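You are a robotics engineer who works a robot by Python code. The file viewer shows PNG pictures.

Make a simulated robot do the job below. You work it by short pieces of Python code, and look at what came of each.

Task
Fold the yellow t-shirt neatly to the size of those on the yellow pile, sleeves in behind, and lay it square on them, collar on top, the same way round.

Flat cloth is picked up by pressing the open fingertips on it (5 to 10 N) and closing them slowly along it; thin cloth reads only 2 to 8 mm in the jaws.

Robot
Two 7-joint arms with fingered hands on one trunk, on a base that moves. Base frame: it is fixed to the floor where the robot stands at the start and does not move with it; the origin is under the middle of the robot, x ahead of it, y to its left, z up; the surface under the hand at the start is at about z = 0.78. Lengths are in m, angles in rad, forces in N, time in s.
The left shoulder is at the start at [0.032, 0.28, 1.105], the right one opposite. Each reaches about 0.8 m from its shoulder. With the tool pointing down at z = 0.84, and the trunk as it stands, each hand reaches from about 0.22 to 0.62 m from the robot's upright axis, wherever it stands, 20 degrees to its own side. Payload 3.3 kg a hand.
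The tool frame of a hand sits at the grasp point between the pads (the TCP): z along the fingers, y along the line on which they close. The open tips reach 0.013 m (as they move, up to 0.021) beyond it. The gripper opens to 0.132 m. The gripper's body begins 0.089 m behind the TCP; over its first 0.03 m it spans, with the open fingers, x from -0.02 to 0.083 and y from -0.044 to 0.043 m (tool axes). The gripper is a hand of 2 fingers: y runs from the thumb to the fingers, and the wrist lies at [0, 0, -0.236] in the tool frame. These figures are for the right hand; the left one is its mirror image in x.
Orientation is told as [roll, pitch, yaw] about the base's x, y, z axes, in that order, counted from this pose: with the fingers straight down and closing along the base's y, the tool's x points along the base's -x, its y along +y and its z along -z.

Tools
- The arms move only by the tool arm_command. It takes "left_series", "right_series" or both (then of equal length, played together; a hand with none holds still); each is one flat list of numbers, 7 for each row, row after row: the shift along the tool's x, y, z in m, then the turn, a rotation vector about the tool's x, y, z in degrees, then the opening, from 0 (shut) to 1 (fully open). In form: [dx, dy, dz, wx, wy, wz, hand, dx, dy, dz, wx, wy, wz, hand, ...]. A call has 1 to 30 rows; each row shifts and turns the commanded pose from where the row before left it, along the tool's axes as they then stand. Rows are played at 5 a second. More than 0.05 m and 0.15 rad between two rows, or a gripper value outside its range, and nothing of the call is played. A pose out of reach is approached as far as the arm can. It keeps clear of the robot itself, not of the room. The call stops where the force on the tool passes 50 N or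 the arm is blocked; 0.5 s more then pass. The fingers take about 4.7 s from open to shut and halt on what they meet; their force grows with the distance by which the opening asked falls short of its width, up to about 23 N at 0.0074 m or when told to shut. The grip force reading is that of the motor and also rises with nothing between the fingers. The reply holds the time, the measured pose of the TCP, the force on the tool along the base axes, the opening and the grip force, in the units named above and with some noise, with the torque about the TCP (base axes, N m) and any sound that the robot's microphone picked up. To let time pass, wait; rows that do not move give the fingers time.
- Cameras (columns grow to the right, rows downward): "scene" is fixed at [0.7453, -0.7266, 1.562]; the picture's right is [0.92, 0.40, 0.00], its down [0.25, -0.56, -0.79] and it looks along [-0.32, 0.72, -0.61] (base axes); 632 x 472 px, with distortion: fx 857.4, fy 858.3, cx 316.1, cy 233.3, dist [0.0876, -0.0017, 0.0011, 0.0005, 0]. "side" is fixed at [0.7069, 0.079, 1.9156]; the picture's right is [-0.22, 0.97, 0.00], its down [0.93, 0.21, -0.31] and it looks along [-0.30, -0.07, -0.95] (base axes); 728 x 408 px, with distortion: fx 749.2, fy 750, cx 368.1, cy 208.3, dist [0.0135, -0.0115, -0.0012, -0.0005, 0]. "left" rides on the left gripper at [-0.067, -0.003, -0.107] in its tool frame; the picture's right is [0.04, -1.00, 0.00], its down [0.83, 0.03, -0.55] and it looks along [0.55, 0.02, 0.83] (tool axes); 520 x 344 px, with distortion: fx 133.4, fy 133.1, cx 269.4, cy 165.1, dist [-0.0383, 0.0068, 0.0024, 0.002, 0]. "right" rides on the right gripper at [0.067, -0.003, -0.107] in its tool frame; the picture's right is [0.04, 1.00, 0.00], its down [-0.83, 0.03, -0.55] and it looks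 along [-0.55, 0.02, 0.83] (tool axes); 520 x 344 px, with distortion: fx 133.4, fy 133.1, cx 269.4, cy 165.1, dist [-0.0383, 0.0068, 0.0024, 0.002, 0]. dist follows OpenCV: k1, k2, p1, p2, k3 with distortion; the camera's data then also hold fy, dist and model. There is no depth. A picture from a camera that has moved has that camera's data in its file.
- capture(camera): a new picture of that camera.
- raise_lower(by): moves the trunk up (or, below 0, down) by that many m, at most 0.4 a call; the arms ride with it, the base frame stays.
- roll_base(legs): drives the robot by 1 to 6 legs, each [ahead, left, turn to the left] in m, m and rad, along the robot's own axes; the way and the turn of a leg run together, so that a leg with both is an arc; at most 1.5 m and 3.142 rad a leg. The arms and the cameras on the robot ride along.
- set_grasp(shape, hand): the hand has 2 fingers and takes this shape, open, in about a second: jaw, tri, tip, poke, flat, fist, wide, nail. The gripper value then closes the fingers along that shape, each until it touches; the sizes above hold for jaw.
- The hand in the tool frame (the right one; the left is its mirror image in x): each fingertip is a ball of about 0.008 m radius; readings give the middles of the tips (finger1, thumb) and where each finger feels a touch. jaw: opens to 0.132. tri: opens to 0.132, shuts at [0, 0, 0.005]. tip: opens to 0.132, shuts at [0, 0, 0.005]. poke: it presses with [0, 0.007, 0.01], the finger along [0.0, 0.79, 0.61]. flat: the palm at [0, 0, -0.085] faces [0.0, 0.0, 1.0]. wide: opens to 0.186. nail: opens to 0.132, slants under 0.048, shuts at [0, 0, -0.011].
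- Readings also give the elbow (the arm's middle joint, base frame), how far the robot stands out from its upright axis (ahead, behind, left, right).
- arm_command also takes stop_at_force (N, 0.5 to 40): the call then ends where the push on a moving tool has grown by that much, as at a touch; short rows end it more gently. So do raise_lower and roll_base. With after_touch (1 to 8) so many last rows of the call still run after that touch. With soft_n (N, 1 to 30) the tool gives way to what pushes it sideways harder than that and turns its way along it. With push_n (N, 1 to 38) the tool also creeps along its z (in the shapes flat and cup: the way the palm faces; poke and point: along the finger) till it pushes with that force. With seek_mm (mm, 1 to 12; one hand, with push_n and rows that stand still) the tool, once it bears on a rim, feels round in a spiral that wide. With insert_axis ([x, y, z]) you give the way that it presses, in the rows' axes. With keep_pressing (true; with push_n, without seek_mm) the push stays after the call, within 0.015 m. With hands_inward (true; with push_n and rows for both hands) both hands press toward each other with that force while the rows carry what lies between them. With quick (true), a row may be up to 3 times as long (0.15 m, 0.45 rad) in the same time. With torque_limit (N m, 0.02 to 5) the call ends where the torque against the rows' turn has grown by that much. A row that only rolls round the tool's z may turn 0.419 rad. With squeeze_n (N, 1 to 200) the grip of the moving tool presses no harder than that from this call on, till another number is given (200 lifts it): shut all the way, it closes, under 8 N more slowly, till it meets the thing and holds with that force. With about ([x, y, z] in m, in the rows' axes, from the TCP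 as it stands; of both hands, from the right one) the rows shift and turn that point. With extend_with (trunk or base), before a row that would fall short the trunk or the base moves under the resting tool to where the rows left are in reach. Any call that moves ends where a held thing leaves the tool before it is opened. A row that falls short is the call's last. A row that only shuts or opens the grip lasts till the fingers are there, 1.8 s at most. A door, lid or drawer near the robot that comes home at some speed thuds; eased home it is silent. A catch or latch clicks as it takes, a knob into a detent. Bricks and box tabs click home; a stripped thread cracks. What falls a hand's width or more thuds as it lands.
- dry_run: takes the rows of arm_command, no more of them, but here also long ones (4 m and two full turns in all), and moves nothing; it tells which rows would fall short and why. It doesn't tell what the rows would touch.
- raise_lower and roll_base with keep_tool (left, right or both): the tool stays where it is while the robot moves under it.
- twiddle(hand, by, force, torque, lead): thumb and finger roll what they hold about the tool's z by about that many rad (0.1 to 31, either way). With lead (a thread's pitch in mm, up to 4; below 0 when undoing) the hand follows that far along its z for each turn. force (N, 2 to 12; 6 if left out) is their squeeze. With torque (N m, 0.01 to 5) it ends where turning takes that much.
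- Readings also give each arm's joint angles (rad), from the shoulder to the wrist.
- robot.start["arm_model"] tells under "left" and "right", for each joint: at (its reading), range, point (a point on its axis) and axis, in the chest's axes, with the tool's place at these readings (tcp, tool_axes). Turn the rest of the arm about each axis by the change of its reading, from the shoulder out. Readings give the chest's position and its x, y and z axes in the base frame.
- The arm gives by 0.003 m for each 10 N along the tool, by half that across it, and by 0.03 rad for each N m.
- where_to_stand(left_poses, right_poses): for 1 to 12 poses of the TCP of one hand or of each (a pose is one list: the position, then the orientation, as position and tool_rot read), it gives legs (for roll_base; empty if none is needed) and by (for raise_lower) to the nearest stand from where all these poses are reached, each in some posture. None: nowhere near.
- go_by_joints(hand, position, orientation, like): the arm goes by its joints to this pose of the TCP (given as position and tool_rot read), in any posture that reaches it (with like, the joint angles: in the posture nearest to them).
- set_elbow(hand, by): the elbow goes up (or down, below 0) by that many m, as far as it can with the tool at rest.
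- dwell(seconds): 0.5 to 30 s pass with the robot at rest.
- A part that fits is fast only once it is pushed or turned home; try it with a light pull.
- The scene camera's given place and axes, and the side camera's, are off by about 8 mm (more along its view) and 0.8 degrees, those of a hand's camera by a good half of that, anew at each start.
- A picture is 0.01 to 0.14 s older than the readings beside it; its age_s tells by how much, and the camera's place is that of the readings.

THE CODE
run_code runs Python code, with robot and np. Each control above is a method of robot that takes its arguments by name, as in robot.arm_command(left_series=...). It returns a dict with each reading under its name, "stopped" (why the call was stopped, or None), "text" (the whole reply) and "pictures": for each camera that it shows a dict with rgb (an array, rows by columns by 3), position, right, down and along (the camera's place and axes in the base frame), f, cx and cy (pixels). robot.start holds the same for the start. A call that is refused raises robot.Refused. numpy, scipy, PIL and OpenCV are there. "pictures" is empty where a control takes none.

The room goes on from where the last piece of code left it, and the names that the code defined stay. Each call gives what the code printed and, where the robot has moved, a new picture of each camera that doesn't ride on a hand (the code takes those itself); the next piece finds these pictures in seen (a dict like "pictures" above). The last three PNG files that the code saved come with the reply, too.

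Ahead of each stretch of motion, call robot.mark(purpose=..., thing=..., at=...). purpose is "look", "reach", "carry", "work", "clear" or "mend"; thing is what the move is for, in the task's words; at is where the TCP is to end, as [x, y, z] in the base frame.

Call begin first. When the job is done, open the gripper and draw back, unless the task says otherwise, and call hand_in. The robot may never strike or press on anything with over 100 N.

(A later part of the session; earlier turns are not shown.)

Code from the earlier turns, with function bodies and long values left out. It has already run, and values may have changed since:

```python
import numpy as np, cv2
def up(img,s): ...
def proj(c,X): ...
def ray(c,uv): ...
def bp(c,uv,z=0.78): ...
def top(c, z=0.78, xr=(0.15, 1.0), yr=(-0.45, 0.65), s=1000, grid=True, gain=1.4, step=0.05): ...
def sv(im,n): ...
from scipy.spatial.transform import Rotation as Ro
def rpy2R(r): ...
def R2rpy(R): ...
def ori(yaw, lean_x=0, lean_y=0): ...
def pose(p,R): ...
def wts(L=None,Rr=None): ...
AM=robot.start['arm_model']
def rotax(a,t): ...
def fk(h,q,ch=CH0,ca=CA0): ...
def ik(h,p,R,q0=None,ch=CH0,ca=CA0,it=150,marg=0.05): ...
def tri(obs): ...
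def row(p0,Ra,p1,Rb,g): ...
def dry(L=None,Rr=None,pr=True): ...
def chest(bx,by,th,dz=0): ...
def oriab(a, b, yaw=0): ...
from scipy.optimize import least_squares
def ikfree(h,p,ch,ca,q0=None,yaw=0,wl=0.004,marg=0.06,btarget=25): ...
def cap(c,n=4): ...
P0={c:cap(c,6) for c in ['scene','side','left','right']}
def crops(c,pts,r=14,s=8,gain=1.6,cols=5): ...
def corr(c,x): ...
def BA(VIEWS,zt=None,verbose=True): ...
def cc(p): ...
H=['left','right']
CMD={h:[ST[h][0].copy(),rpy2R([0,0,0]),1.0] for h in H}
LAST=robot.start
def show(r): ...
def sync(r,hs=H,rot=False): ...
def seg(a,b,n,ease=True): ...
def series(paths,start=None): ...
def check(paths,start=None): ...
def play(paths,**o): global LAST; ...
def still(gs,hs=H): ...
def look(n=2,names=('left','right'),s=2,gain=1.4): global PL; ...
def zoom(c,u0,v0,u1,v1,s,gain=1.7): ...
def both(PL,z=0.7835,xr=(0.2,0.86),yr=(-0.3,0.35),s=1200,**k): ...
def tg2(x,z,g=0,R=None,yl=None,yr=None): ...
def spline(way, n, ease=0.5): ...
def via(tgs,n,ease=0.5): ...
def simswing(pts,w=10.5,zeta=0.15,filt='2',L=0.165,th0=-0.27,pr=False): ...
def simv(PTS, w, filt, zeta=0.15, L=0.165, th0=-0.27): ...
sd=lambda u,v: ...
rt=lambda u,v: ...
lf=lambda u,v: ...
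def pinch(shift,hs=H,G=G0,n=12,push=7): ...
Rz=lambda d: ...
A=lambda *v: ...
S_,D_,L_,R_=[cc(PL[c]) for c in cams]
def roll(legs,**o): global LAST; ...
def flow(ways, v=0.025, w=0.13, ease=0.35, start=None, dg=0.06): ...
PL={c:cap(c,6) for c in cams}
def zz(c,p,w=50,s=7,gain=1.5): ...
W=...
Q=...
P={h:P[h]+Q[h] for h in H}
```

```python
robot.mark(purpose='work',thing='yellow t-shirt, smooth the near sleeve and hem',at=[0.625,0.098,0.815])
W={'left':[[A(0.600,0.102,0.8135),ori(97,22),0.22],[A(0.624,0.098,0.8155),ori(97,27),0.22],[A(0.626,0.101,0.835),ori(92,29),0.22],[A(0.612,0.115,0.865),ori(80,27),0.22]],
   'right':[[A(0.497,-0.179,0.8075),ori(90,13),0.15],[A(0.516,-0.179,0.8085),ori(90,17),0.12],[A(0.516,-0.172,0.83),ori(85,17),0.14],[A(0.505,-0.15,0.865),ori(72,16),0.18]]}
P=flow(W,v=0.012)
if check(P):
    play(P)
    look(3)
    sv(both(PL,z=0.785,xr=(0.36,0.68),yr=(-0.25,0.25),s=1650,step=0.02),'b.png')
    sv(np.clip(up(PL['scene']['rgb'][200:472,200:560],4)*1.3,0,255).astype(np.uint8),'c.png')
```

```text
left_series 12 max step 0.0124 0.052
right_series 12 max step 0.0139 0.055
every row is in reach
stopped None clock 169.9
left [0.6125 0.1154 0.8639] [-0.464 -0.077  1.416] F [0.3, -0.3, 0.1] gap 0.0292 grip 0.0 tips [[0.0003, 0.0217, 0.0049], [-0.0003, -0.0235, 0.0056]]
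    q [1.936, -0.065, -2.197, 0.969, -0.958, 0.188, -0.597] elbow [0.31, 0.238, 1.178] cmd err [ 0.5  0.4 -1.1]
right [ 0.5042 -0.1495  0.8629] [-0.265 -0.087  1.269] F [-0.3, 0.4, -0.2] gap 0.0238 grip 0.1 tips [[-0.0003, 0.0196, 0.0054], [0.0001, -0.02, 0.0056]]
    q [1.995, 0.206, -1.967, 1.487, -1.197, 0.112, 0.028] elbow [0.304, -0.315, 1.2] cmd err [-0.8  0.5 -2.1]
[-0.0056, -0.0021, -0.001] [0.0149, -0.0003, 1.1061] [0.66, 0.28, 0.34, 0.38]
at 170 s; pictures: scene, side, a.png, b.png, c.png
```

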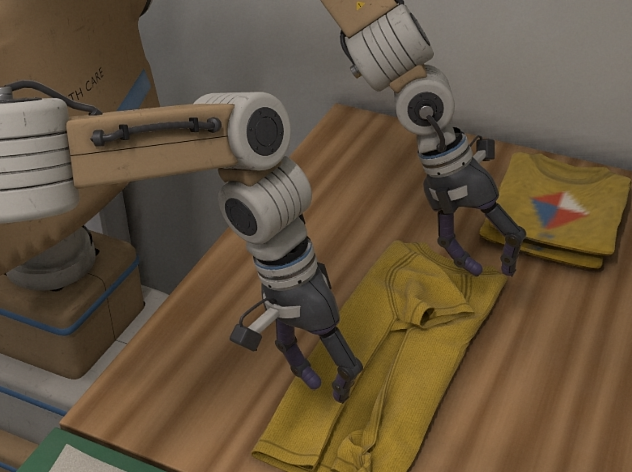

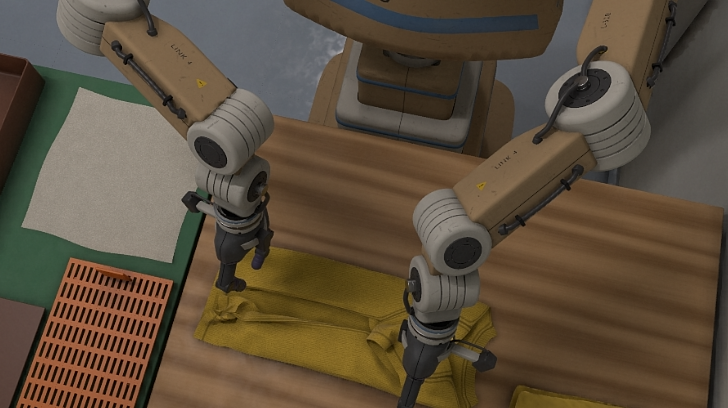

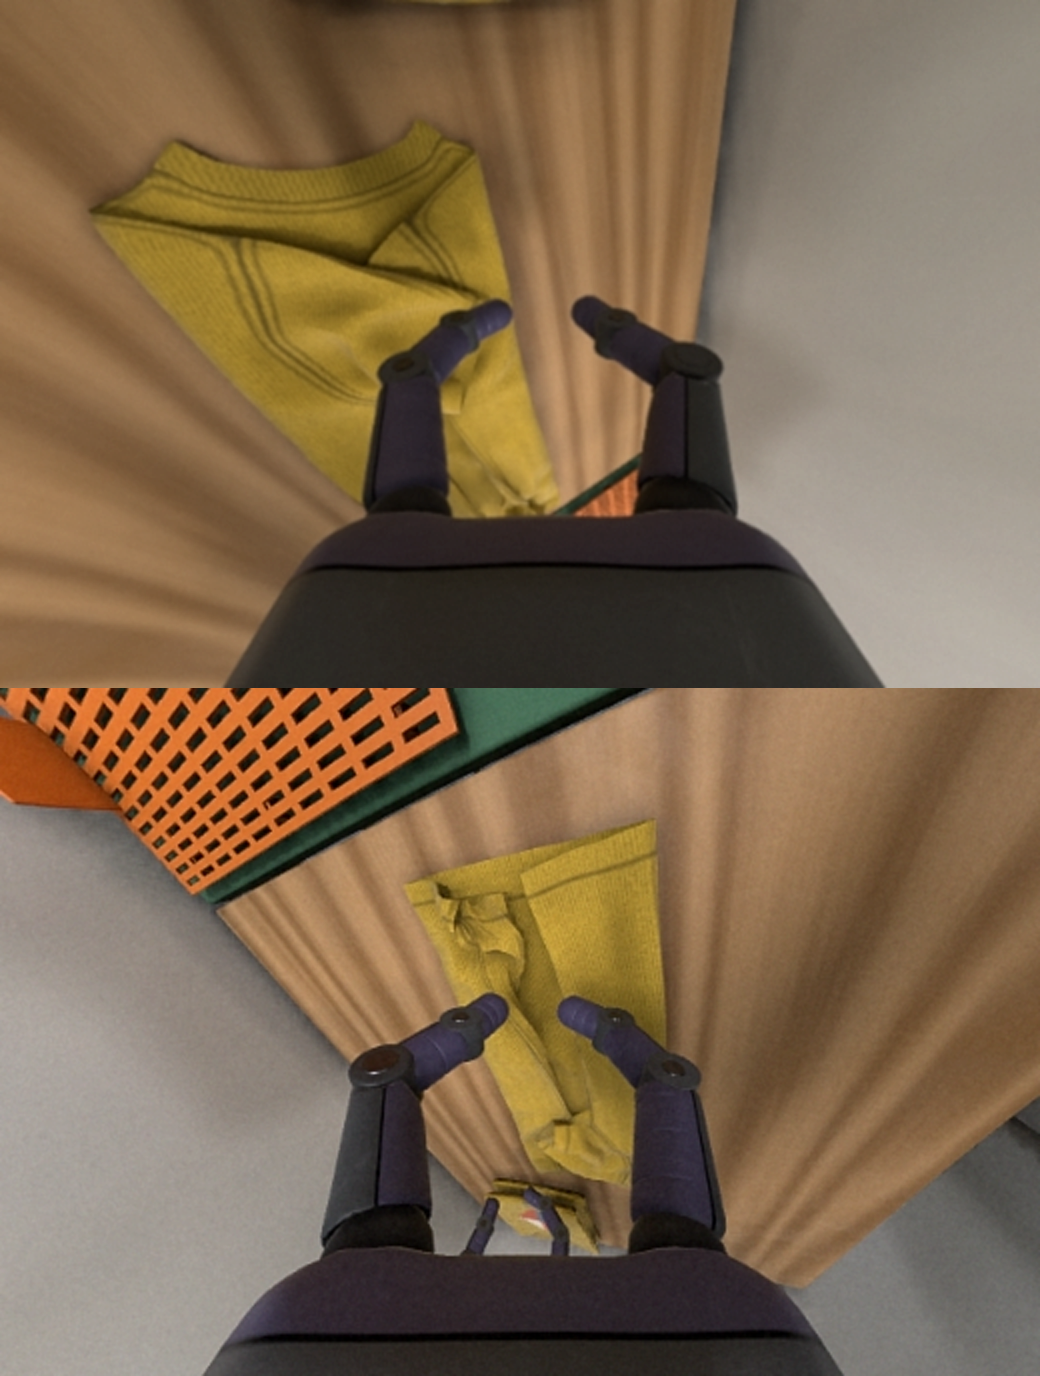

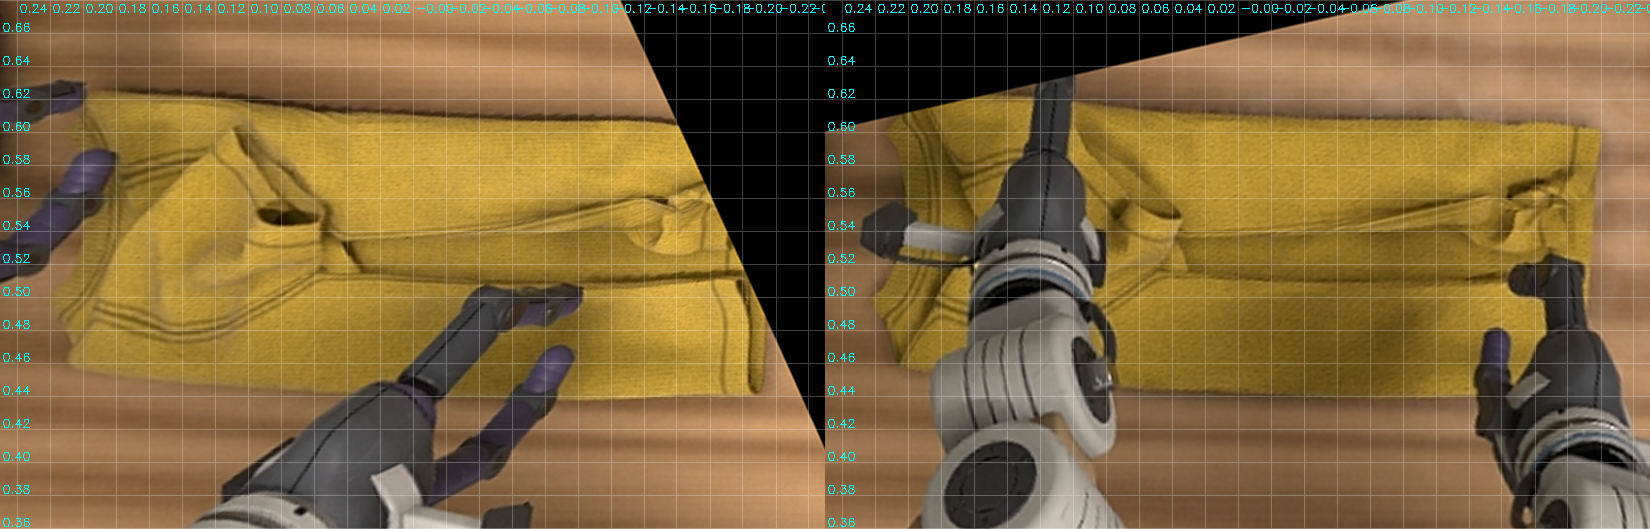

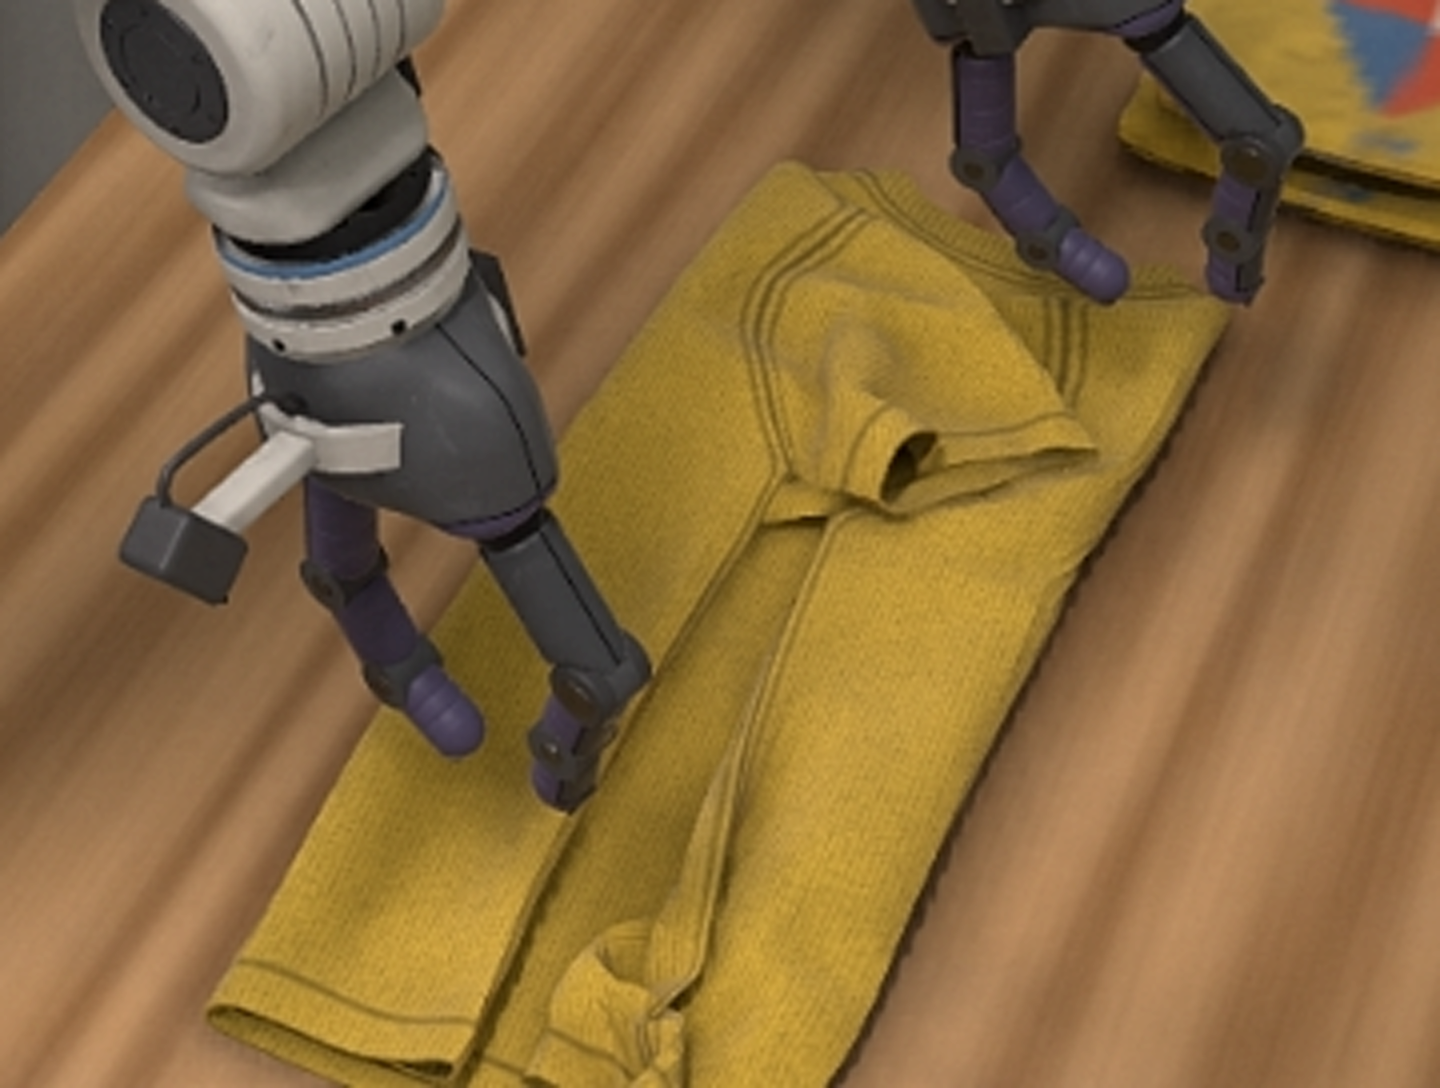

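```python
def tobase(p,R,b):
    # pose that the present stand would need to have the same arm posture as stand b=(x,y,deg,dz)
    cx,cy,ch=LAST['robot x, y, heading']
    Rb=rotax([0,0,1],np.radians(b[2])); Rc=rotax([0,0,1],ch)
    pl=Rb.T@(np.array(p,float)-[b[0],b[1],b[3] if len(b)>3 else 0])
    return Rc@pl+[cx,cy,0], Rc@Rb.T@R
def test(steps,verbose=True):
    paths={h:[[*tobase(s[1][h][0],s[1][h][1],s[0]),0.0] for s in steps] for h in steps[0][1]}
    r=robot.dry_run(**series(paths)); t=' | '.join(l for l in r['text'].split('\n') if 'fingertips' not in l)
    ok='every row is in reach' in t
    if verbose: print('OK' if ok else t[:330])
    return ok
for b in [(-0.005,0,0),(0.05,0,0),(0.05,0.06,0),(0.05,0.06,-10),(0.05,0.12,-10),(0.05,0.15,0)]:
  for la,lb in [(25,25),(20,15),(25,10),(15,15)]:
    up_={'left':(A(0.609,0.18,0.86),ori(10,la)),'right':(A(0.47,0.10,0.86),ori(10,lb))}
    pk={'left':(A(0.609,0.18,0.793),ori(-3,la)),'right':(A(0.474,0.195,0.793),ori(-3,lb))}
    print(b,la,lb,end=' '); test([(b,up_),(b,pk)])
```

```text
5, 0, 0) 25 25 right hand would fall short: row 1, 2 (row 1: the arm would meet the robot's body; short by 0.083 m and 0.367 rad; no clear posture reaches the last pose from here; it does with the base 0.0 m ahead and 0.2 to the left; with extend_with the robot looks for a place from which the rows are in reach)
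(-0.005, 0, 0) 20 15 right hand would fall short: row 1, 2 (row 1: the arm would meet the robot's body; short by 0.102 m and 0.454 rad; no clear posture reaches the last pose from here; it does with the base 0.0 m ahead and 0.2 to the left; with extend_with the robot looks for a place from which the rows are in reach)
(-0.005, 0, 0) 25 10 right hand would fall short: row 1, 2 (row 1: the arm would meet the robot's body; short by 0.116 m and 0.506 rad; no clear posture reaches the last pose from here; it does with the base 0.0 m ahead and 0.2 to the left; with extend_with the robot looks for a place from which the rows are in reach)
(-0.005, 0, 0) 15 15 right hand would fall short: row 1, 2 (row 1: the arm would meet the robot's body; short by 0.102 m and 0.454 rad; no clear posture reaches the last pose from here; it does with the base 0.0 m ahead and 0.2 to the left; with extend_with the robot looks for a place from which the rows are in reach)
(0.05, 0, 0) 25 25 right hand would fall short: row 1, 2 (row 1: the arm would meet the robot's body; short by 0.078 m and 0.332 rad; no clear posture reaches the last pose from here; it does with the base 0.0 m ahead and 0.2 to the left; with extend_with the robot looks for a place from which the rows are in reach)
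(0.05, 0, 0) 20 15 right hand would fall short: row 1, 2 (row 1: the arm would meet the robot's body; short by 0.096 m and 0.401 rad; no clear posture reaches the last pose from here; it does with the base 0.0 m ahead and 0.2 to the left; with extend_with the robot looks for a place from which the rows are in reach)
(0.05, 0, 0) 25 10 right hand would fall short: row 1, 2 (row 1: the arm would meet the robot's body; short by 0.106 m and 0.436 rad; no clear posture reaches the last pose from here; it does with the base 0.0 m ahead and 0.2 to the left; with extend_with the robot looks for a place from which the rows are in reach)
(0.05, 0, 0) 15 15 right hand would fall short: row 1, 2 (row 1: the arm would meet the robot's body; short by 0.096 m and 0.401 rad; no clear posture reaches the last pose from here; it does with the base 0.0 m ahead and 0.2 to the left; with extend_with the robot looks for a place from which the rows are in reach)
(0.05, 0.06, 0) 25 25 right hand would fall short: row 1, 2 (row 1: the arm would meet the robot's body; short by 0.023 m and 0.122 rad; no clear posture reaches the last pose from here; it does with the base 0.0 m ahead and 0.1 to the left and the trunk moved by -0.3; it does with the tool turned by [0.471, -0.035, 0.227] rad about the base axes; wi
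(0.05, 0.06, 0) 20 15 right hand would fall short: row 1, 2 (row 1: the arm would meet the robot's body; short by 0.023 m and 0.122 rad; no clear posture reaches the last pose from here; it does with the base 0.0 m ahead and 0.2 to the left; it does with the tool turned by [0.506, -0.035, 0.14] rad about the base axes; with extend_with the robot look
(0.05, 0.06, 0) 25 10 right hand would fall short: row 1, 2 (row 1: the arm would meet the robot's body; short by 0.035 m and 0.175 rad; no clear posture reaches the last pose from here; it does with the base 0.141 m ahead and 0.141 to the left; it does with the tool turned by [0.506, -0.035, 0.087] rad about the base axes; with extend_with the robot
(0.05, 0.06, 0) 15 15 right hand would fall short: row 1, 2 (row 1: the arm would meet the robot's body; short by 0.023 m and 0.122 rad; no clear posture reaches the last pose from here; it does with the base 0.0 m ahead and 0.2 to the left; it does with the tool turned by [0.506, -0.035, 0.14] rad about the base axes; with extend_with the robot look
(0.05, 0.06, -10) 25 25 right hand would fall short: row 1, 2 (row 1: the arm would meet the robot's body; short by 0.077 m and 0.244 rad; no clear posture reaches the last pose from here; it does with the base 0.0 m ahead and 0.2 to the left; with extend_with the robot looks for a place from which the rows are in reach)
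(0.05, 0.06, -10) 20 15 right hand would fall short: row 1, 2 (row 1: the arm would meet the robot's body; short by 0.093 m and 0.297 rad; no clear posture reaches the last pose from here; it does with the base 0.0 m ahead and 0.2 to the left; with extend_with the robot looks for a place from which the rows are in reach)
(0.05, 0.06, -10) 25 10 right hand would fall short: row 1, 2 (row 1: the arm would meet the robot's body; short by 0.105 m and 0.349 rad; no clear posture reaches the last pose from here; it does with the base 0.0 m ahead and 0.2 to the left; with extend_with the robot looks for a place from which the rows are in reach)
(0.05, 0.06, -10) 15 15 right hand would fall short: row 1, 2 (row 1: the arm would meet the robot's body; short by 0.093 m and 0.297 rad; no clear posture reaches the last pose from here; it does with the base 0.0 m ahead and 0.2 to the left; with extend_with the robot looks for a place from which the rows are in reach)
(0.05, 0.12, -10) 25 25 right hand would fall short: row 1, 2 (row 1: the arm would meet the robot's body; short by 0.008 m and 0.035 rad; no clear posture reaches the last pose from here; it does with the base 0.0 m ahead and 0.1 to the left and the trunk moved by 0.15; it does with the tool turned by [0.471, 0.052, 0.227] rad about the base axes; wit
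(0.05, 0.12, -10) 20 15 right hand would fall short: row 1, 2 (row 1: the arm would meet the robot's body; short by 0.028 m and 0.122 rad; no clear posture reaches the last pose from here; it does with the base 0.0 m ahead and 0.1 to the left and the trunk moved by -0.3; it does with the tool turned by [0.506, 0.052, 0.14] rad about the base axes; with
(0.05, 0.12, -10) 25 10 right hand would fall short: row 1, 2 (row 1: the arm would meet the robot's body; short by 0.037 m and 0.157 rad; no clear posture reaches the last pose from here; it does with the base 0.141 m ahead and 0.141 to the left; it does with the tool turned by [0.506, 0.07, 0.087] rad about the base axes; with extend_with the robot l
(0.05, 0.12, -10) 15 15 right hand would fall short: row 1, 2 (row 1: the arm would meet the robot's body; short by 0.028 m and 0.122 rad; no clear posture reaches the last pose from here; it does with the base 0.0 m ahead and 0.1 to the left and the trunk moved by -0.3; it does with the tool turned by [0.506, 0.052, 0.14] rad about the base axes; with
(0.05, 0.15, 0) 25 25 right hand would fall short: row 2 (row 2: the arm would meet the robot's body; short by 0.039 m and 0.07 rad; the last pose is in reach with the trunk moved by -0.25 m; with extend_with the robot looks for a place from which the rows are in reach)
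(0.05, 0.15, 0) 20 15 right hand would fall short: row 2 (row 2: the arm would meet the robot's body; short by 0.029 m and 0.052 rad; no clear posture reaches the last pose from here; it does with the base 0.071 m ahead and 0.071 to the left; it does with the tool turned by [0.192, 0.175, 0.052] rad about the base axes; with extend_with the robot loo
(0.05, 0.15, 0) 25 10 right hand would fall short: row 2 (row 2: the arm would meet the robot's body; short by 0.039 m and 0.07 rad; no clear posture reaches the last pose from here; it does with the base 0.071 m ahead and 0.071 to the left; it does with the tool turned by [0.192, 0.175, 0.035] rad about the base axes; with extend_with the robot look
(0.05, 0.15, 0) 15 15 left hand would fall short: row 1, 2 (row 1: the arm would meet the robot's body; short by 0.008 m and 0.087 rad; no clear posture reaches the last pose from here; it does with the base 0.1 m ahead and 0.0 to the left; it does with the tool turned by [-0.244, 0.017, -0.07] rad about the base axes; with extend_with the robot look
at 170 s; pictures: scene, side
```

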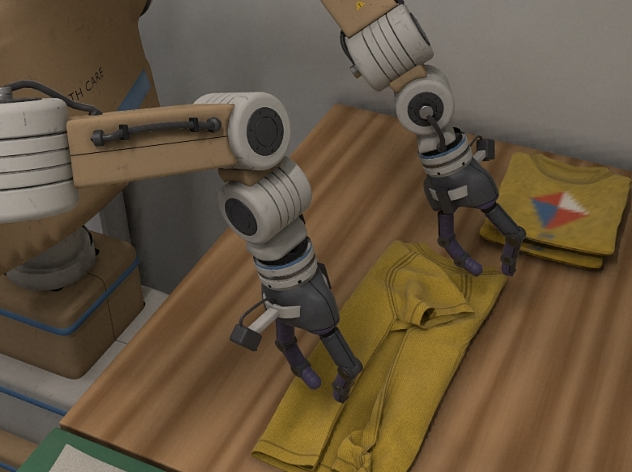

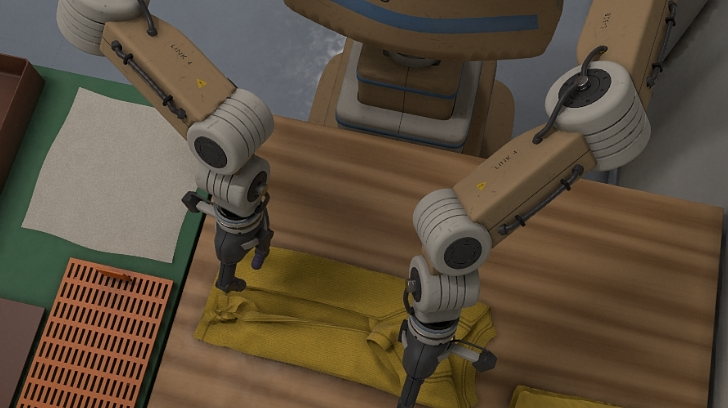

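```python
def olean(yaw,ang,az):
    # closing yaw; the fingers lean by ang deg toward azimuth az
    return ori(yaw,ang*np.cos(np.radians(az)),ang*np.sin(np.radians(az)))
for h in H: print(h,np.round(AM[h]['range'],2).tolist())
def ikfull(h,p,yaw,b,q0=None,wl=0.004,marg=0.06,pref=(0,0)):
    ch,ca=chest(b[0],b[1],b[2],b[3] if len(b)>3 else 0)
    m=AM[h]; rg=np.array(m['range']); q0=np.array(LAST[h+'_joint angles']) if q0 is None else q0
    q0=np.clip(q0,rg[:,0]+marg+1e-3,rg[:,1]-marg-1e-3)
    def f(v):
        q=v[:7]; pp,R,pts,_=fk(h,q,ch,ca)
        Rt=ori(yaw,*np.degrees(v[7:9]))
        return np.r_[pp-p,0.2*Ro.from_matrix(R@Rt.T).as_rotvec(),wl*(v[7:9]-np.radians(pref)),0.001*(q[3]-0.9)]
    s=least_squares(f,np.r_[q0,0.3,0],bounds=(np.r_[rg[:,0]+marg,-1.3,-1.3],np.r_[rg[:,1]-marg,1.3,1.3]),max_nfev=80)
    pp,R,pts,_=fk(h,s.x[:7],ch,ca)
    return s.x[:7],np.linalg.norm(f(s.x)[:6]),np.degrees(s.x[7:9]),pts
for b in [(0.08,0.15,25,0),(0.08,0.15,35,0),(0.08,0.15,45,0),(0.08,0.15,35,-0.08),(0.08,0.20,35,-0.08),(0.05,0.2,45,-0.08),(0.08,0.25,35,-0.08)]:
    o=[]
    for h,p,yaw in [('left',A(0.585,0.445,0.835),135),('right',A(0.727,0.445,0.835),225)]:
        q0=np.array(LAST[h+'_joint angles']); q0[6]-= np.radians(yaw-(80 if h=='left' else 72)-b[2])
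        q,e,l,pts=ikfull(h,p,yaw,b,q0)
        o.append('%s e%.4f lean%s el%s q%s'%(h[0],e,np.round(l),np.round(pts[3],2),np.round(q,1)))
    print(b,*o,sep='\n   ')
```

```text
left [[-1.15, 2.97], [-0.4, 2.57], [-2.57, 2.57], [0.03, 2.51], [-1.47, 1.47], [-2.01, 2.01], [-3.0, 3.0]]
right [[-1.15, 2.97], [-0.4, 2.57], [-2.57, 2.57], [0.03, 2.51], [-1.47, 1.47], [-2.01, 2.01], [-3.0, 3.0]]
(0.08, 0.15, 25, 0)
   l e0.0001 lean[16. -2.] el[0.28 0.44 1.14] q[ 1.8 -0.3 -2.4  0.6 -0.8  0.7 -0. ]
   r e0.0001 lean[33. 40.] el[0.43 0.12 1.05] q[ 1.5 -0.3 -2.5  0.3 -0.3  0.3 -2.2]
(0.08, 0.15, 35, 0)
   l e0.0001 lean[26. -7.] el[0.23 0.46 1.13] q[ 1.8 -0.3 -2.5  0.6 -0.5  0.6  0.1]
   r e0.0001 lean[21. 28.] el[0.47 0.15 1.09] q[ 1.7 -0.2 -2.5  0.3 -0.5  0.5 -2.2]
(0.08, 0.15, 45, 0)
   l e0.0001 lean[43. -4.] el[0.18 0.47 1.09] q[ 1.6 -0.3 -1.8  0.6 -0.7  0.  -0.5]
   r e0.0000 lean[13. 19.] el[0.5  0.19 1.12] q[ 1.7  0.  -2.5  0.4 -0.7  0.7 -2.3]
(0.08, 0.15, 35, -0.08)
   l e0.0001 lean[26. -7.] el[0.22 0.45 1.1 ] q[ 2.  -0.3 -2.5  0.7 -0.4  0.8  0.2]
   r e0.0001 lean[20. 28.] el[0.47 0.15 1.06] q[ 1.8 -0.1 -2.5  0.4 -0.6  0.7 -2.2]
(0.08, 0.2, 35, -0.08)
   l e0.0001 lean[ 27. -11.] el[0.22 0.5  1.1 ] q[ 2.  -0.3 -2.3  0.8 -0.5  0.7  0.2]
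   r e0.0000 lean[16. 21.] el[0.48 0.19 1.08] q[ 1.9 -0.1 -2.5  0.4 -0.7  0.8 -2.3]
(0.05, 0.2, 45, -0.08)
   l e0.0001 lean[ 51. -10.] el[0.15 0.52 1.03] q[ 1.7 -0.3 -1.7  0.7 -0.6 -0.  -0.5]
   r e0.0000 lean[14. 17.] el[0.48 0.21 1.09] q[ 1.9  0.1 -2.5  0.5 -0.9  0.8 -2.4]
(0.08, 0.25, 35, -0.08)
   l e0.0001 lean[ 29. -14.] el[0.22 0.55 1.1 ] q[ 2.  -0.3 -2.1  0.8 -0.7  0.5  0.1]
   r e0.0000 lean[13. 15.] el[0.48 0.22 1.09] q[ 1.9 -0.  -2.5  0.5 -0.9  0.8 -2.4]
at 170 s; pictures: none, as the robot has not moved
```

```python
def short(steps):
    paths={h:[[*tobase(s[1][h][0],s[1][h][1],s[0]),0.0] for s in steps] for h in steps[0][1]}
    r=robot.dry_run(**series(paths)); t=r['text']
    if 'every row is in reach' in t: return 'OK'
    import re
    return ' | '.join(l[:5]+l[l.find('short:')+6:l.find('rad')+3] for l in t.split('\n') if 'fall short' in l)
print('pick 1 diagonal')
for b in [(-0.005,0,0),(0.05,0.0,0),(0.05,0.06,0),(0.05,0.12,0),(0.05,0.06,10)]:
  for la,lb in [(20,35),(25,28)]:
    up_={'left':(A(0.609,0.17,0.86),olean(-30,la,-45)),'right':(A(0.475,0.08,0.86),olean(45,lb,45))}
    pk={'left':(A(0.609,0.178,0.793),olean(-45,la,-45)),'right':(A(0.474,0.192,0.793),olean(45,lb,45))}
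    print(b,la,lb,short([(b,up_),(b,pk)]))
print('pick 2 along y')
for b in [(-0.005,0,0),(0.05,0,0),(0.05,0,-20),(0.05,-0.08,0),(0.05,-0.08,-20),(0.05,-0.15,-10),(0.05,-0.15,-25)]:
  for la,lb in [(25,10),(20,20),(15,0)]:
    up_={'left':(A(0.59,-0.08,0.86),ori(0,la,-10)),'right':(A(0.455,-0.19,0.86),ori(0,lb))}
    pk={'left':(A(0.585,-0.195,0.793),ori(-3,la)),'right':(A(0.457,-0.185,0.793),ori(-3,lb))}
    print(b,la,lb,short([(b,up_),(b,pk)]))
```

```text
pick 1 diagonal
(-0.005, 0, 0) 20 35 right row 2 (row 2: the arm would meet the robot's body; short by 0.052 m and 0.0 rad
(-0.005, 0, 0) 25 28 right row 2 (row 2: the arm would meet the robot's body; short by 0.086 m and 0.0 rad
(0.05, 0.0, 0) 20 35 right row 2 (row 2: the arm would meet the robot's body; short by 0.048 m and 0.0 rad
(0.05, 0.0, 0) 25 28 right row 2 (row 2: the arm would meet the robot's body; short by 0.075 m and 0.0 rad
(0.05, 0.06, 0) 20 35 OK
(0.05, 0.06, 0) 25 28 OK
(0.05, 0.12, 0) 20 35 OK
(0.05, 0.12, 0) 25 28 OK
(0.05, 0.06, 10) 20 35 OK
(0.05, 0.06, 10) 25 28 OK
pick 2 along y
(-0.005, 0, 0) 25 10 left  row 1, 2 (row 1: the arm would meet the robot's body; short by 0.07 m and 0.471 rad
(-0.005, 0, 0) 20 20 left  row 1, 2 (row 1: the arm would meet the robot's body; short by 0.08 m and 0.559 rad
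(-0.005, 0, 0) 15 0 left  row 1, 2 (row 1: the arm would meet the robot's body; short by 0.088 m and 0.611 rad
(0.05, 0, 0) 25 10 left  row 1, 2 (row 1: the arm would meet the robot's body; short by 0.05 m and 0.332 rad
(0.05, 0, 0) 20 20 left  row 1, 2 (row 1: the arm would meet the robot's body; short by 0.074 m and 0.489 rad
(0.05, 0, 0) 15 0 left  row 1, 2 (row 1: the arm would meet the robot's body; short by 0.084 m and 0.541 rad
(0.05, 0, -20) 25 10 left  row 2 (row 2: the arm would meet the robot's body; short by 0.058 m and 0.087 rad
(0.05, 0, -20) 20 20 left  row 2 (row 2: the arm would meet the robot's body; short by 0.06 m and 0.087 rad
(0.05, 0, -20) 15 0 left  row 2 (row 2: the arm would meet the robot's body; short by 0.057 m and 0.087 rad
(0.05, -0.08, 0) 25 10 left  row 2 (row 2: the arm would meet the robot's body; short by 0.105 m and 0.14 rad
(0.05, -0.08, 0) 20 20 left  row 2 (row 2: the arm would meet the robot's body; short by 0.111 m and 0.157 rad
(0.05, -0.08, 0) 15 0 left  row 2 (row 2: the arm would meet the robot's body; short by 0.122 m and 0.175 rad
(0.05, -0.08, -20) 25 10 left  row 2 (row 2: the arm would meet the other arm; short by 0.051 m and 0.087 rad | right row 2 (row 2: the arm would meet the robot's body; short by 0.024 m and 0.017 rad
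(0.05, -0.08, -20) 20 20 OK
(0.05, -0.08, -20) 15 0 left  row 2 (row 2: the arm would meet the other arm; short by 0.022 m and 0.035 rad | right row 1, 2 (row 1: the arm would meet the robot's body; short by 0.058 m and 0.279 rad
(0.05, -0.15, -10) 25 10 left  row 2 (row 2: the arm would meet the other arm; short by 0.032 m and 0.052 rad
(0.05, -0.15, -10) 20 20 OK
(0.05, -0.15, -10) 15 0 left  row 2 (row 2: the arm would meet the other arm; short by 0.033 m and 0.052 rad | right row 1, 2 (row 1: the arm would meet the robot's body; short by 0.046 m and 0.244 rad
(0.05, -0.15, -25) 25 10 right row 1, 2 (row 1: the arm would meet the robot's body; short by 0.122 m and 0.332 rad
(0.05, -0.15, -25) 20 20 right row 1, 2 (row 1: the arm would meet the robot's body; short by 0.088 m and 0.244 rad
(0.05, -0.15, -25) 15 0 right row 1, 2 (row 1: the arm would meet the robot's body; short by 0.155 m and 0.436 rad
at 170 s; pictures: scene, side
```

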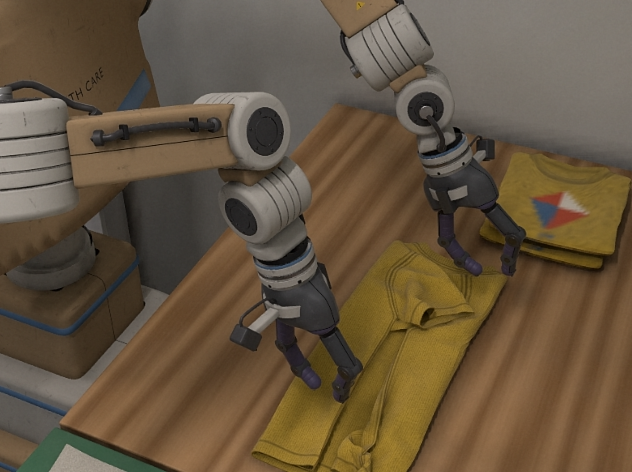

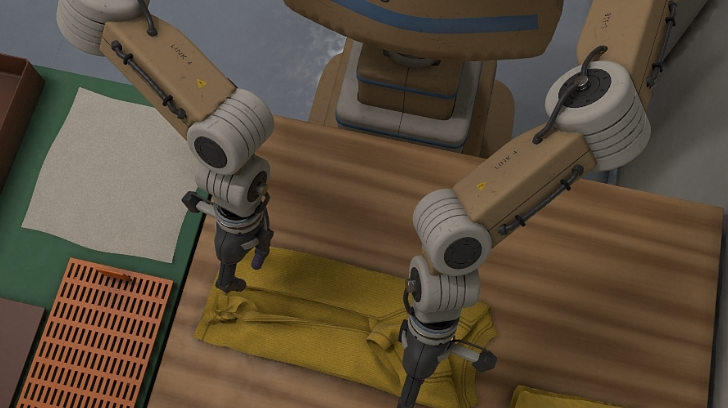

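```python
def chain(b1,b2,b3,Lp=(22,-5),Rp=(30,38),full=False):
    S=[]
    S.append((b1,{'left':(A(0.609,0.17,0.86),olean(-30,22,-45)),'right':(A(0.475,0.08,0.86),olean(45,30,45))}))
    S.append((b1,{'left':(A(0.609,0.178,0.793),olean(-45,22,-45)),'right':(A(0.474,0.192,0.793),olean(45,30,45))}))
    S.append((b1,{'left':(A(0.60,0.04,0.89),olean(0,28,-45)),'right':(A(0.47,0.05,0.89),olean(0,25,45))}))
    S.append((b2,{'left':(A(0.595,-0.08,0.89),olean(10,32,-50)),'right':(A(0.465,-0.07,0.89),olean(-10,20,45))}))
    S.append((b2,{'left':(A(0.586,-0.192,0.805),olean(45,38,-58)),'right':(A(0.461,-0.183,0.805),olean(-45,8,60))}))
    S.append((b2,{'left':(A(0.607,-0.22,0.81),olean(45,40,-58)),'right':(A(0.435,-0.205,0.805),olean(-45,3,60))}))
    S.append((b2,{'left':(A(0.586,-0.195,0.795),olean(-48,33,-48)),'right':(A(0.458,-0.185,0.795),olean(42,15,42))}))
    return S
for b1,b2 in [((0.05,0.06,0),(0.05,-0.06,0)),((0.05,0.06,0),(0.05,-0.02,-10)),((0.05,0.06,0),(0.05,0.0,-18)),((0.05,0.06,0),(0.05,0.06,-25)),((0.05,0.06,0),(0.05,-0.1,0))]:
    print(b1,b2,short(chain(b1,b2,None)))
def pile(b,Lp,Rp,z=0.835,y=0.45):
    S=[((0,0,0),{'left':(A(0.52,0.07,0.98),ori(45,25,-20)),'right':(A(0.52,-0.07,0.98),ori(135,25,20))})]
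    S.append((b,{'left':(A(0.585,0.27,1.02),ori(135,40,-15)),'right':(A(0.72,0.27,1.02),ori(215,45,25))}))
    S.append((b,{'left':(A(0.590,y,z),ori(135,*Lp)),'right':(A(0.720,y,z),ori(225,*Rp))}))
    return S
for b in [(0.08,0.15,20,0),(0.08,0.15,25,0),(0.08,0.15,30,0),(0.06,0.15,30,0),(0.08,0.19,20,0),(0.08,0.15,25,-0.08)]:
    for Lp,Rp in [((22,-8),(33,42)),((28,-10),(30,35)),((18,-5),(38,45))]:
        print(b,Lp,Rp,short(pile(b,Lp,Rp)))
```

```text
(0.05, 0.06, 0) (0.05, -0.06, 0) left  row 6, 7 (row 6: the arm would meet the robot's body; short by 0.025 m and 0.017 rad
(0.05, 0.06, 0) (0.05, -0.02, -10) OK
(0.05, 0.06, 0) (0.05, 0.0, -18) OK
(0.05, 0.06, 0) (0.05, 0.06, -25) OK
(0.05, 0.06, 0) (0.05, -0.1, 0) OK
(0.08, 0.15, 20, 0) (22, -8) (33, 42) right row 3 (row 3: the arm would meet the robot's body; short by 0.031 m and 0.035 rad
(0.08, 0.15, 20, 0) (28, -10) (30, 35) right row 3 (row 3: the arm would meet the robot's body; short by 0.062 m and 0.07 rad
(0.08, 0.15, 20, 0) (18, -5) (38, 45) right row 3 (row 3: the arm would meet the robot's body; short by 0.015 m and 0.017 rad
(0.08, 0.15, 25, 0) (22, -8) (33, 42) OK
(0.08, 0.15, 25, 0) (28, -10) (30, 35) right row 3 (row 3: the arm would meet the robot's body; short by 0.018 m and 0.017 rad
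(0.08, 0.15, 25, 0) (18, -5) (38, 45) OK
(0.08, 0.15, 30, 0) (22, -8) (33, 42) OK
(0.08, 0.15, 30, 0) (28, -10) (30, 35) OK
(0.08, 0.15, 30, 0) (18, -5) (38, 45) left  row 3 (row 3: the arm would meet the robot's body; short by 0.054 m and 0.087 rad
(0.06, 0.15, 30, 0) (22, -8) (33, 42) left  row 2, 3 (row 2: the arm would meet the robot's body; short by 0.004 m and 0.017 rad
(0.06, 0.15, 30, 0) (28, -10) (30, 35) left  row 2 (row 2: the arm would meet the robot's body; short by 0.004 m and 0.017 rad
(0.06, 0.15, 30, 0) (18, -5) (38, 45) left  row 2, 3 (row 2: the arm would meet the robot's body; short by 0.004 m and 0.017 rad | right row 3 (row 3: the arm would meet the other arm; short by 0.028 m and 0.035 rad
(0.08, 0.19, 20, 0) (22, -8) (33, 42) OK
(0.08, 0.19, 20, 0) (28, -10) (30, 35) right row 3 (row 3: the arm would meet the robot's body; short by 0.011 m and 0.017 rad
(0.08, 0.19, 20, 0) (18, -5) (38, 45) OK
(0.08, 0.15, 25, -0.08) (22, -8) (33, 42) OK
(0.08, 0.15, 25, -0.08) (28, -10) (30, 35) right row 3 (row 3: the arm would meet the robot's body; short by 0.009 m and 0.017 rad
(0.08, 0.15, 25, -0.08) (18, -5) (38, 45) OK
at 170 s; pictures: scene, side
```

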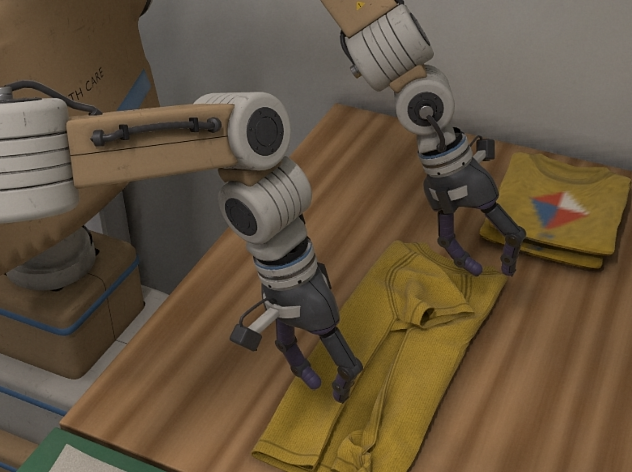

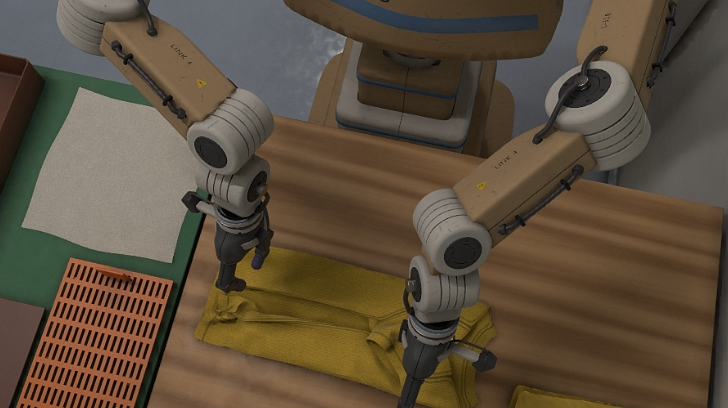

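```python
import os,glob
def ispic(v): return isinstance(v,dict) and 'rgb' in v
for k,v in list(globals().items()):
    if ispic(v): print('pic',k,np.round(v['position'],2))
    elif isinstance(v,dict) and len(v) and all(ispic(x) for x in v.values()): print('set',k,{c:np.round(x['position'],2).tolist() for c,x in v.items()})
print(os.getcwd(),glob.glob('*')[:40])
print(robot.start['text'][:1500])
a=np.clip(up(PL['side']['rgb'][0:170,240:600],4)*1.8,0,255).astype(np.uint8)
b=np.clip(up(PL['scene']['rgb'][200:472,0:220],4)*1.8,0,255).astype(np.uint8)
sv(a,'a.png'); sv(b,'b.png')
```

```text
set seen {'scene': [0.75, -0.73, 1.56], 'side': [0.71, 0.08, 1.92]}
pic v [0.71 0.08 1.92]
set P0 {'scene': [0.75, -0.73, 1.56], 'side': [0.71, 0.08, 1.92], 'left': [0.44, 0.16, 1.12], 'right': [0.31, -0.16, 1.15]}
set P1 {'scene': [0.75, -0.73, 1.56], 'side': [0.71, 0.08, 1.92], 'left': [0.45, 0.24, 0.92], 'right': [0.45, -0.27, 0.92]}
set PL {'scene': [0.75, -0.73, 1.56], 'side': [0.71, 0.08, 1.92], 'left': [0.58, 0.18, 0.96], 'right': [0.46, -0.21, 0.96]}
set PH1 {'scene': [0.75, -0.73, 1.56], 'side': [0.71, 0.08, 1.92], 'left': [0.53, 0.25, 1.07], 'right': [0.53, -0.27, 1.07]}
pic L_ [0.35 0.16 1.33]
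pic R_ [ 0.37 -0.32  1.23]
pic S_ [ 0.75 -0.72  1.56]
pic D_ [0.71 0.08 1.91]
set PH2 {'scene': [0.75, -0.73, 1.56], 'side': [0.71, 0.08, 1.92], 'left': [0.59, 0.25, 1.23], 'right': [0.59, -0.27, 1.23]}
set PL2 {'scene': [0.75, -0.73, 1.56], 'side': [0.71, 0.08, 1.92], 'right': [0.38, -0.17, 0.93]}
/workdir/runs/start0 ['now.json', 'a.png', 'c.png', 'printed.txt', 'pics', 'b.png']
clock: 0.0
left_position: [0.376, 0.162, 1.0097]
left_tool_rot: [0.002, 0.002, 0.0]
left_force: [0.0, 0.0, 0.0]
left_ft_torque: [0.0, 0.0, 0.0]
left_finger_gap: 0.1318
left_grip_force: 0.1
left_shape: jaw
left_fingertips: [[0.0002, 0.0739, 0.0056], [-0.0006, -0.0748, 0.0049]]
left_joint angles: [2.522, 0.243, -2.047, 1.719, -1.227, 0.815, -1.733]
left_elbow: [0.223, 0.326, 1.322]
right_position: [0.3798, -0.1529, 1.0404]
right_tool_rot: [0.002, 0.005, 0.0]
right_force: [0.0, 0.0, 0.0]
right_ft_torque: [0.0, 0.0, 0.0]
right_finger_gap: 0.1318
right_grip_force: 0.1
right_shape: jaw
right_fingertips: [[0.0001, 0.0735, 0.0054], [-0.0004, -0.0731, 0.005]]
right_joint angles: [2.602, 0.168, -2.114, 1.607, -1.216, 0.942, 1.34]
right_elbow: [0.208, -0.305, 1.338]
trunk travel left (down, up): [-0.387, 0.374]
robot x, y, heading: [-0.0008, -0.0019, -0.002]
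stands out: [0.47, 0.28, 0.39, 0.37]
chest position: [0.0162, 0.0001, 1.1054]
chest axes: [[0.9981, 0.0, -0.0613], [0.0, 1.0, -0.0001], [0.0613, 0.0001, 0.9981]]
at 170 s; pictures: a.png, b.png
```

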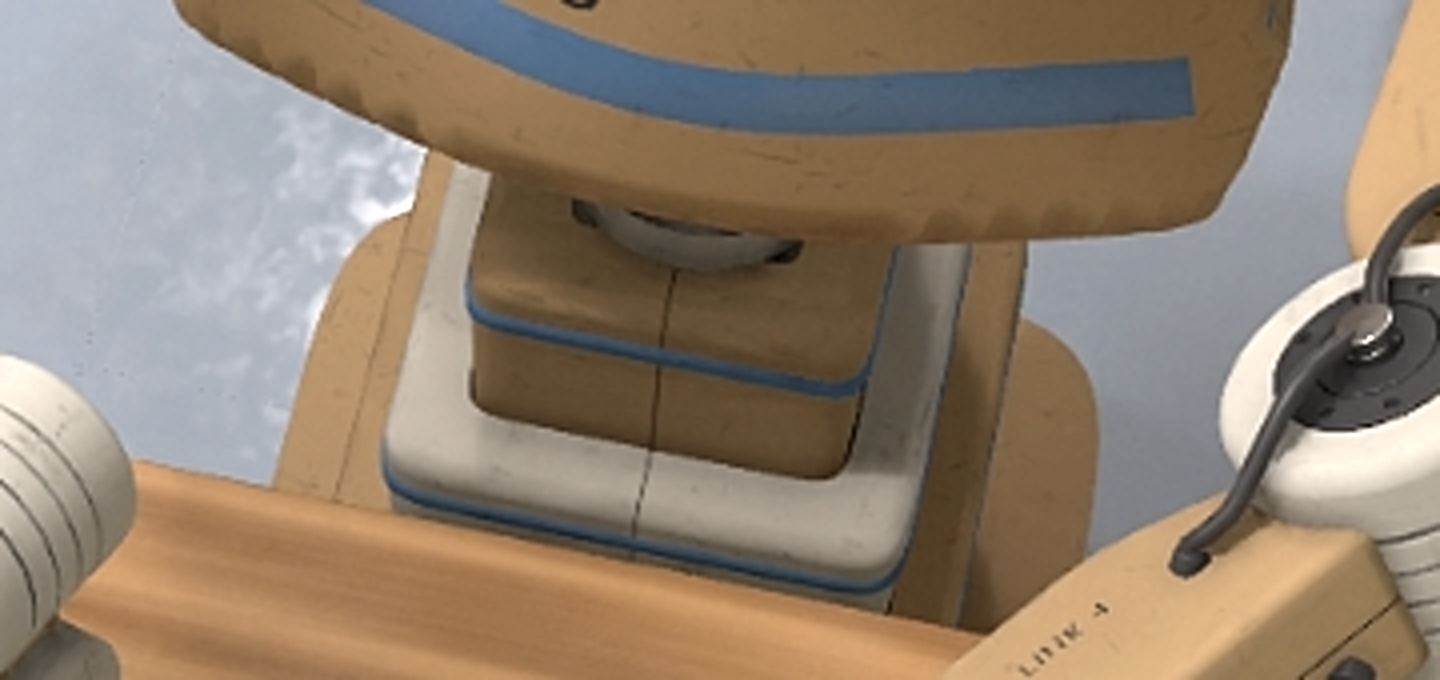

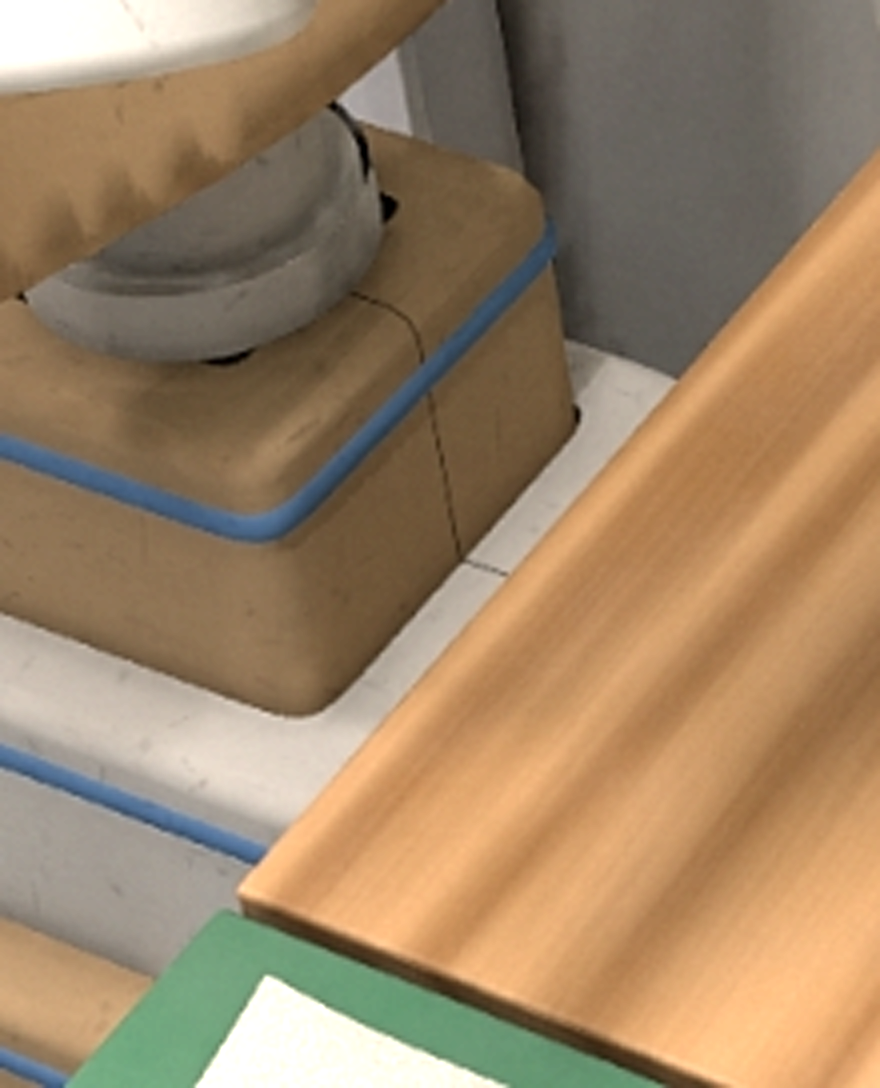

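```python
f=lambda c,s=2,g=1.7: np.clip(up(c['rgb'],s)*g,0,255).astype(np.uint8)
sv(np.vstack([f(P0['left'],3),]),'a.png')
sv(f(D_,2),'b.png')
sv(np.hstack([f(L_,2)[:, :800],f(R_,2)[:,240:]]),'c.png')
```

```text
at 170 s; pictures: a.png, b.png, c.png
```

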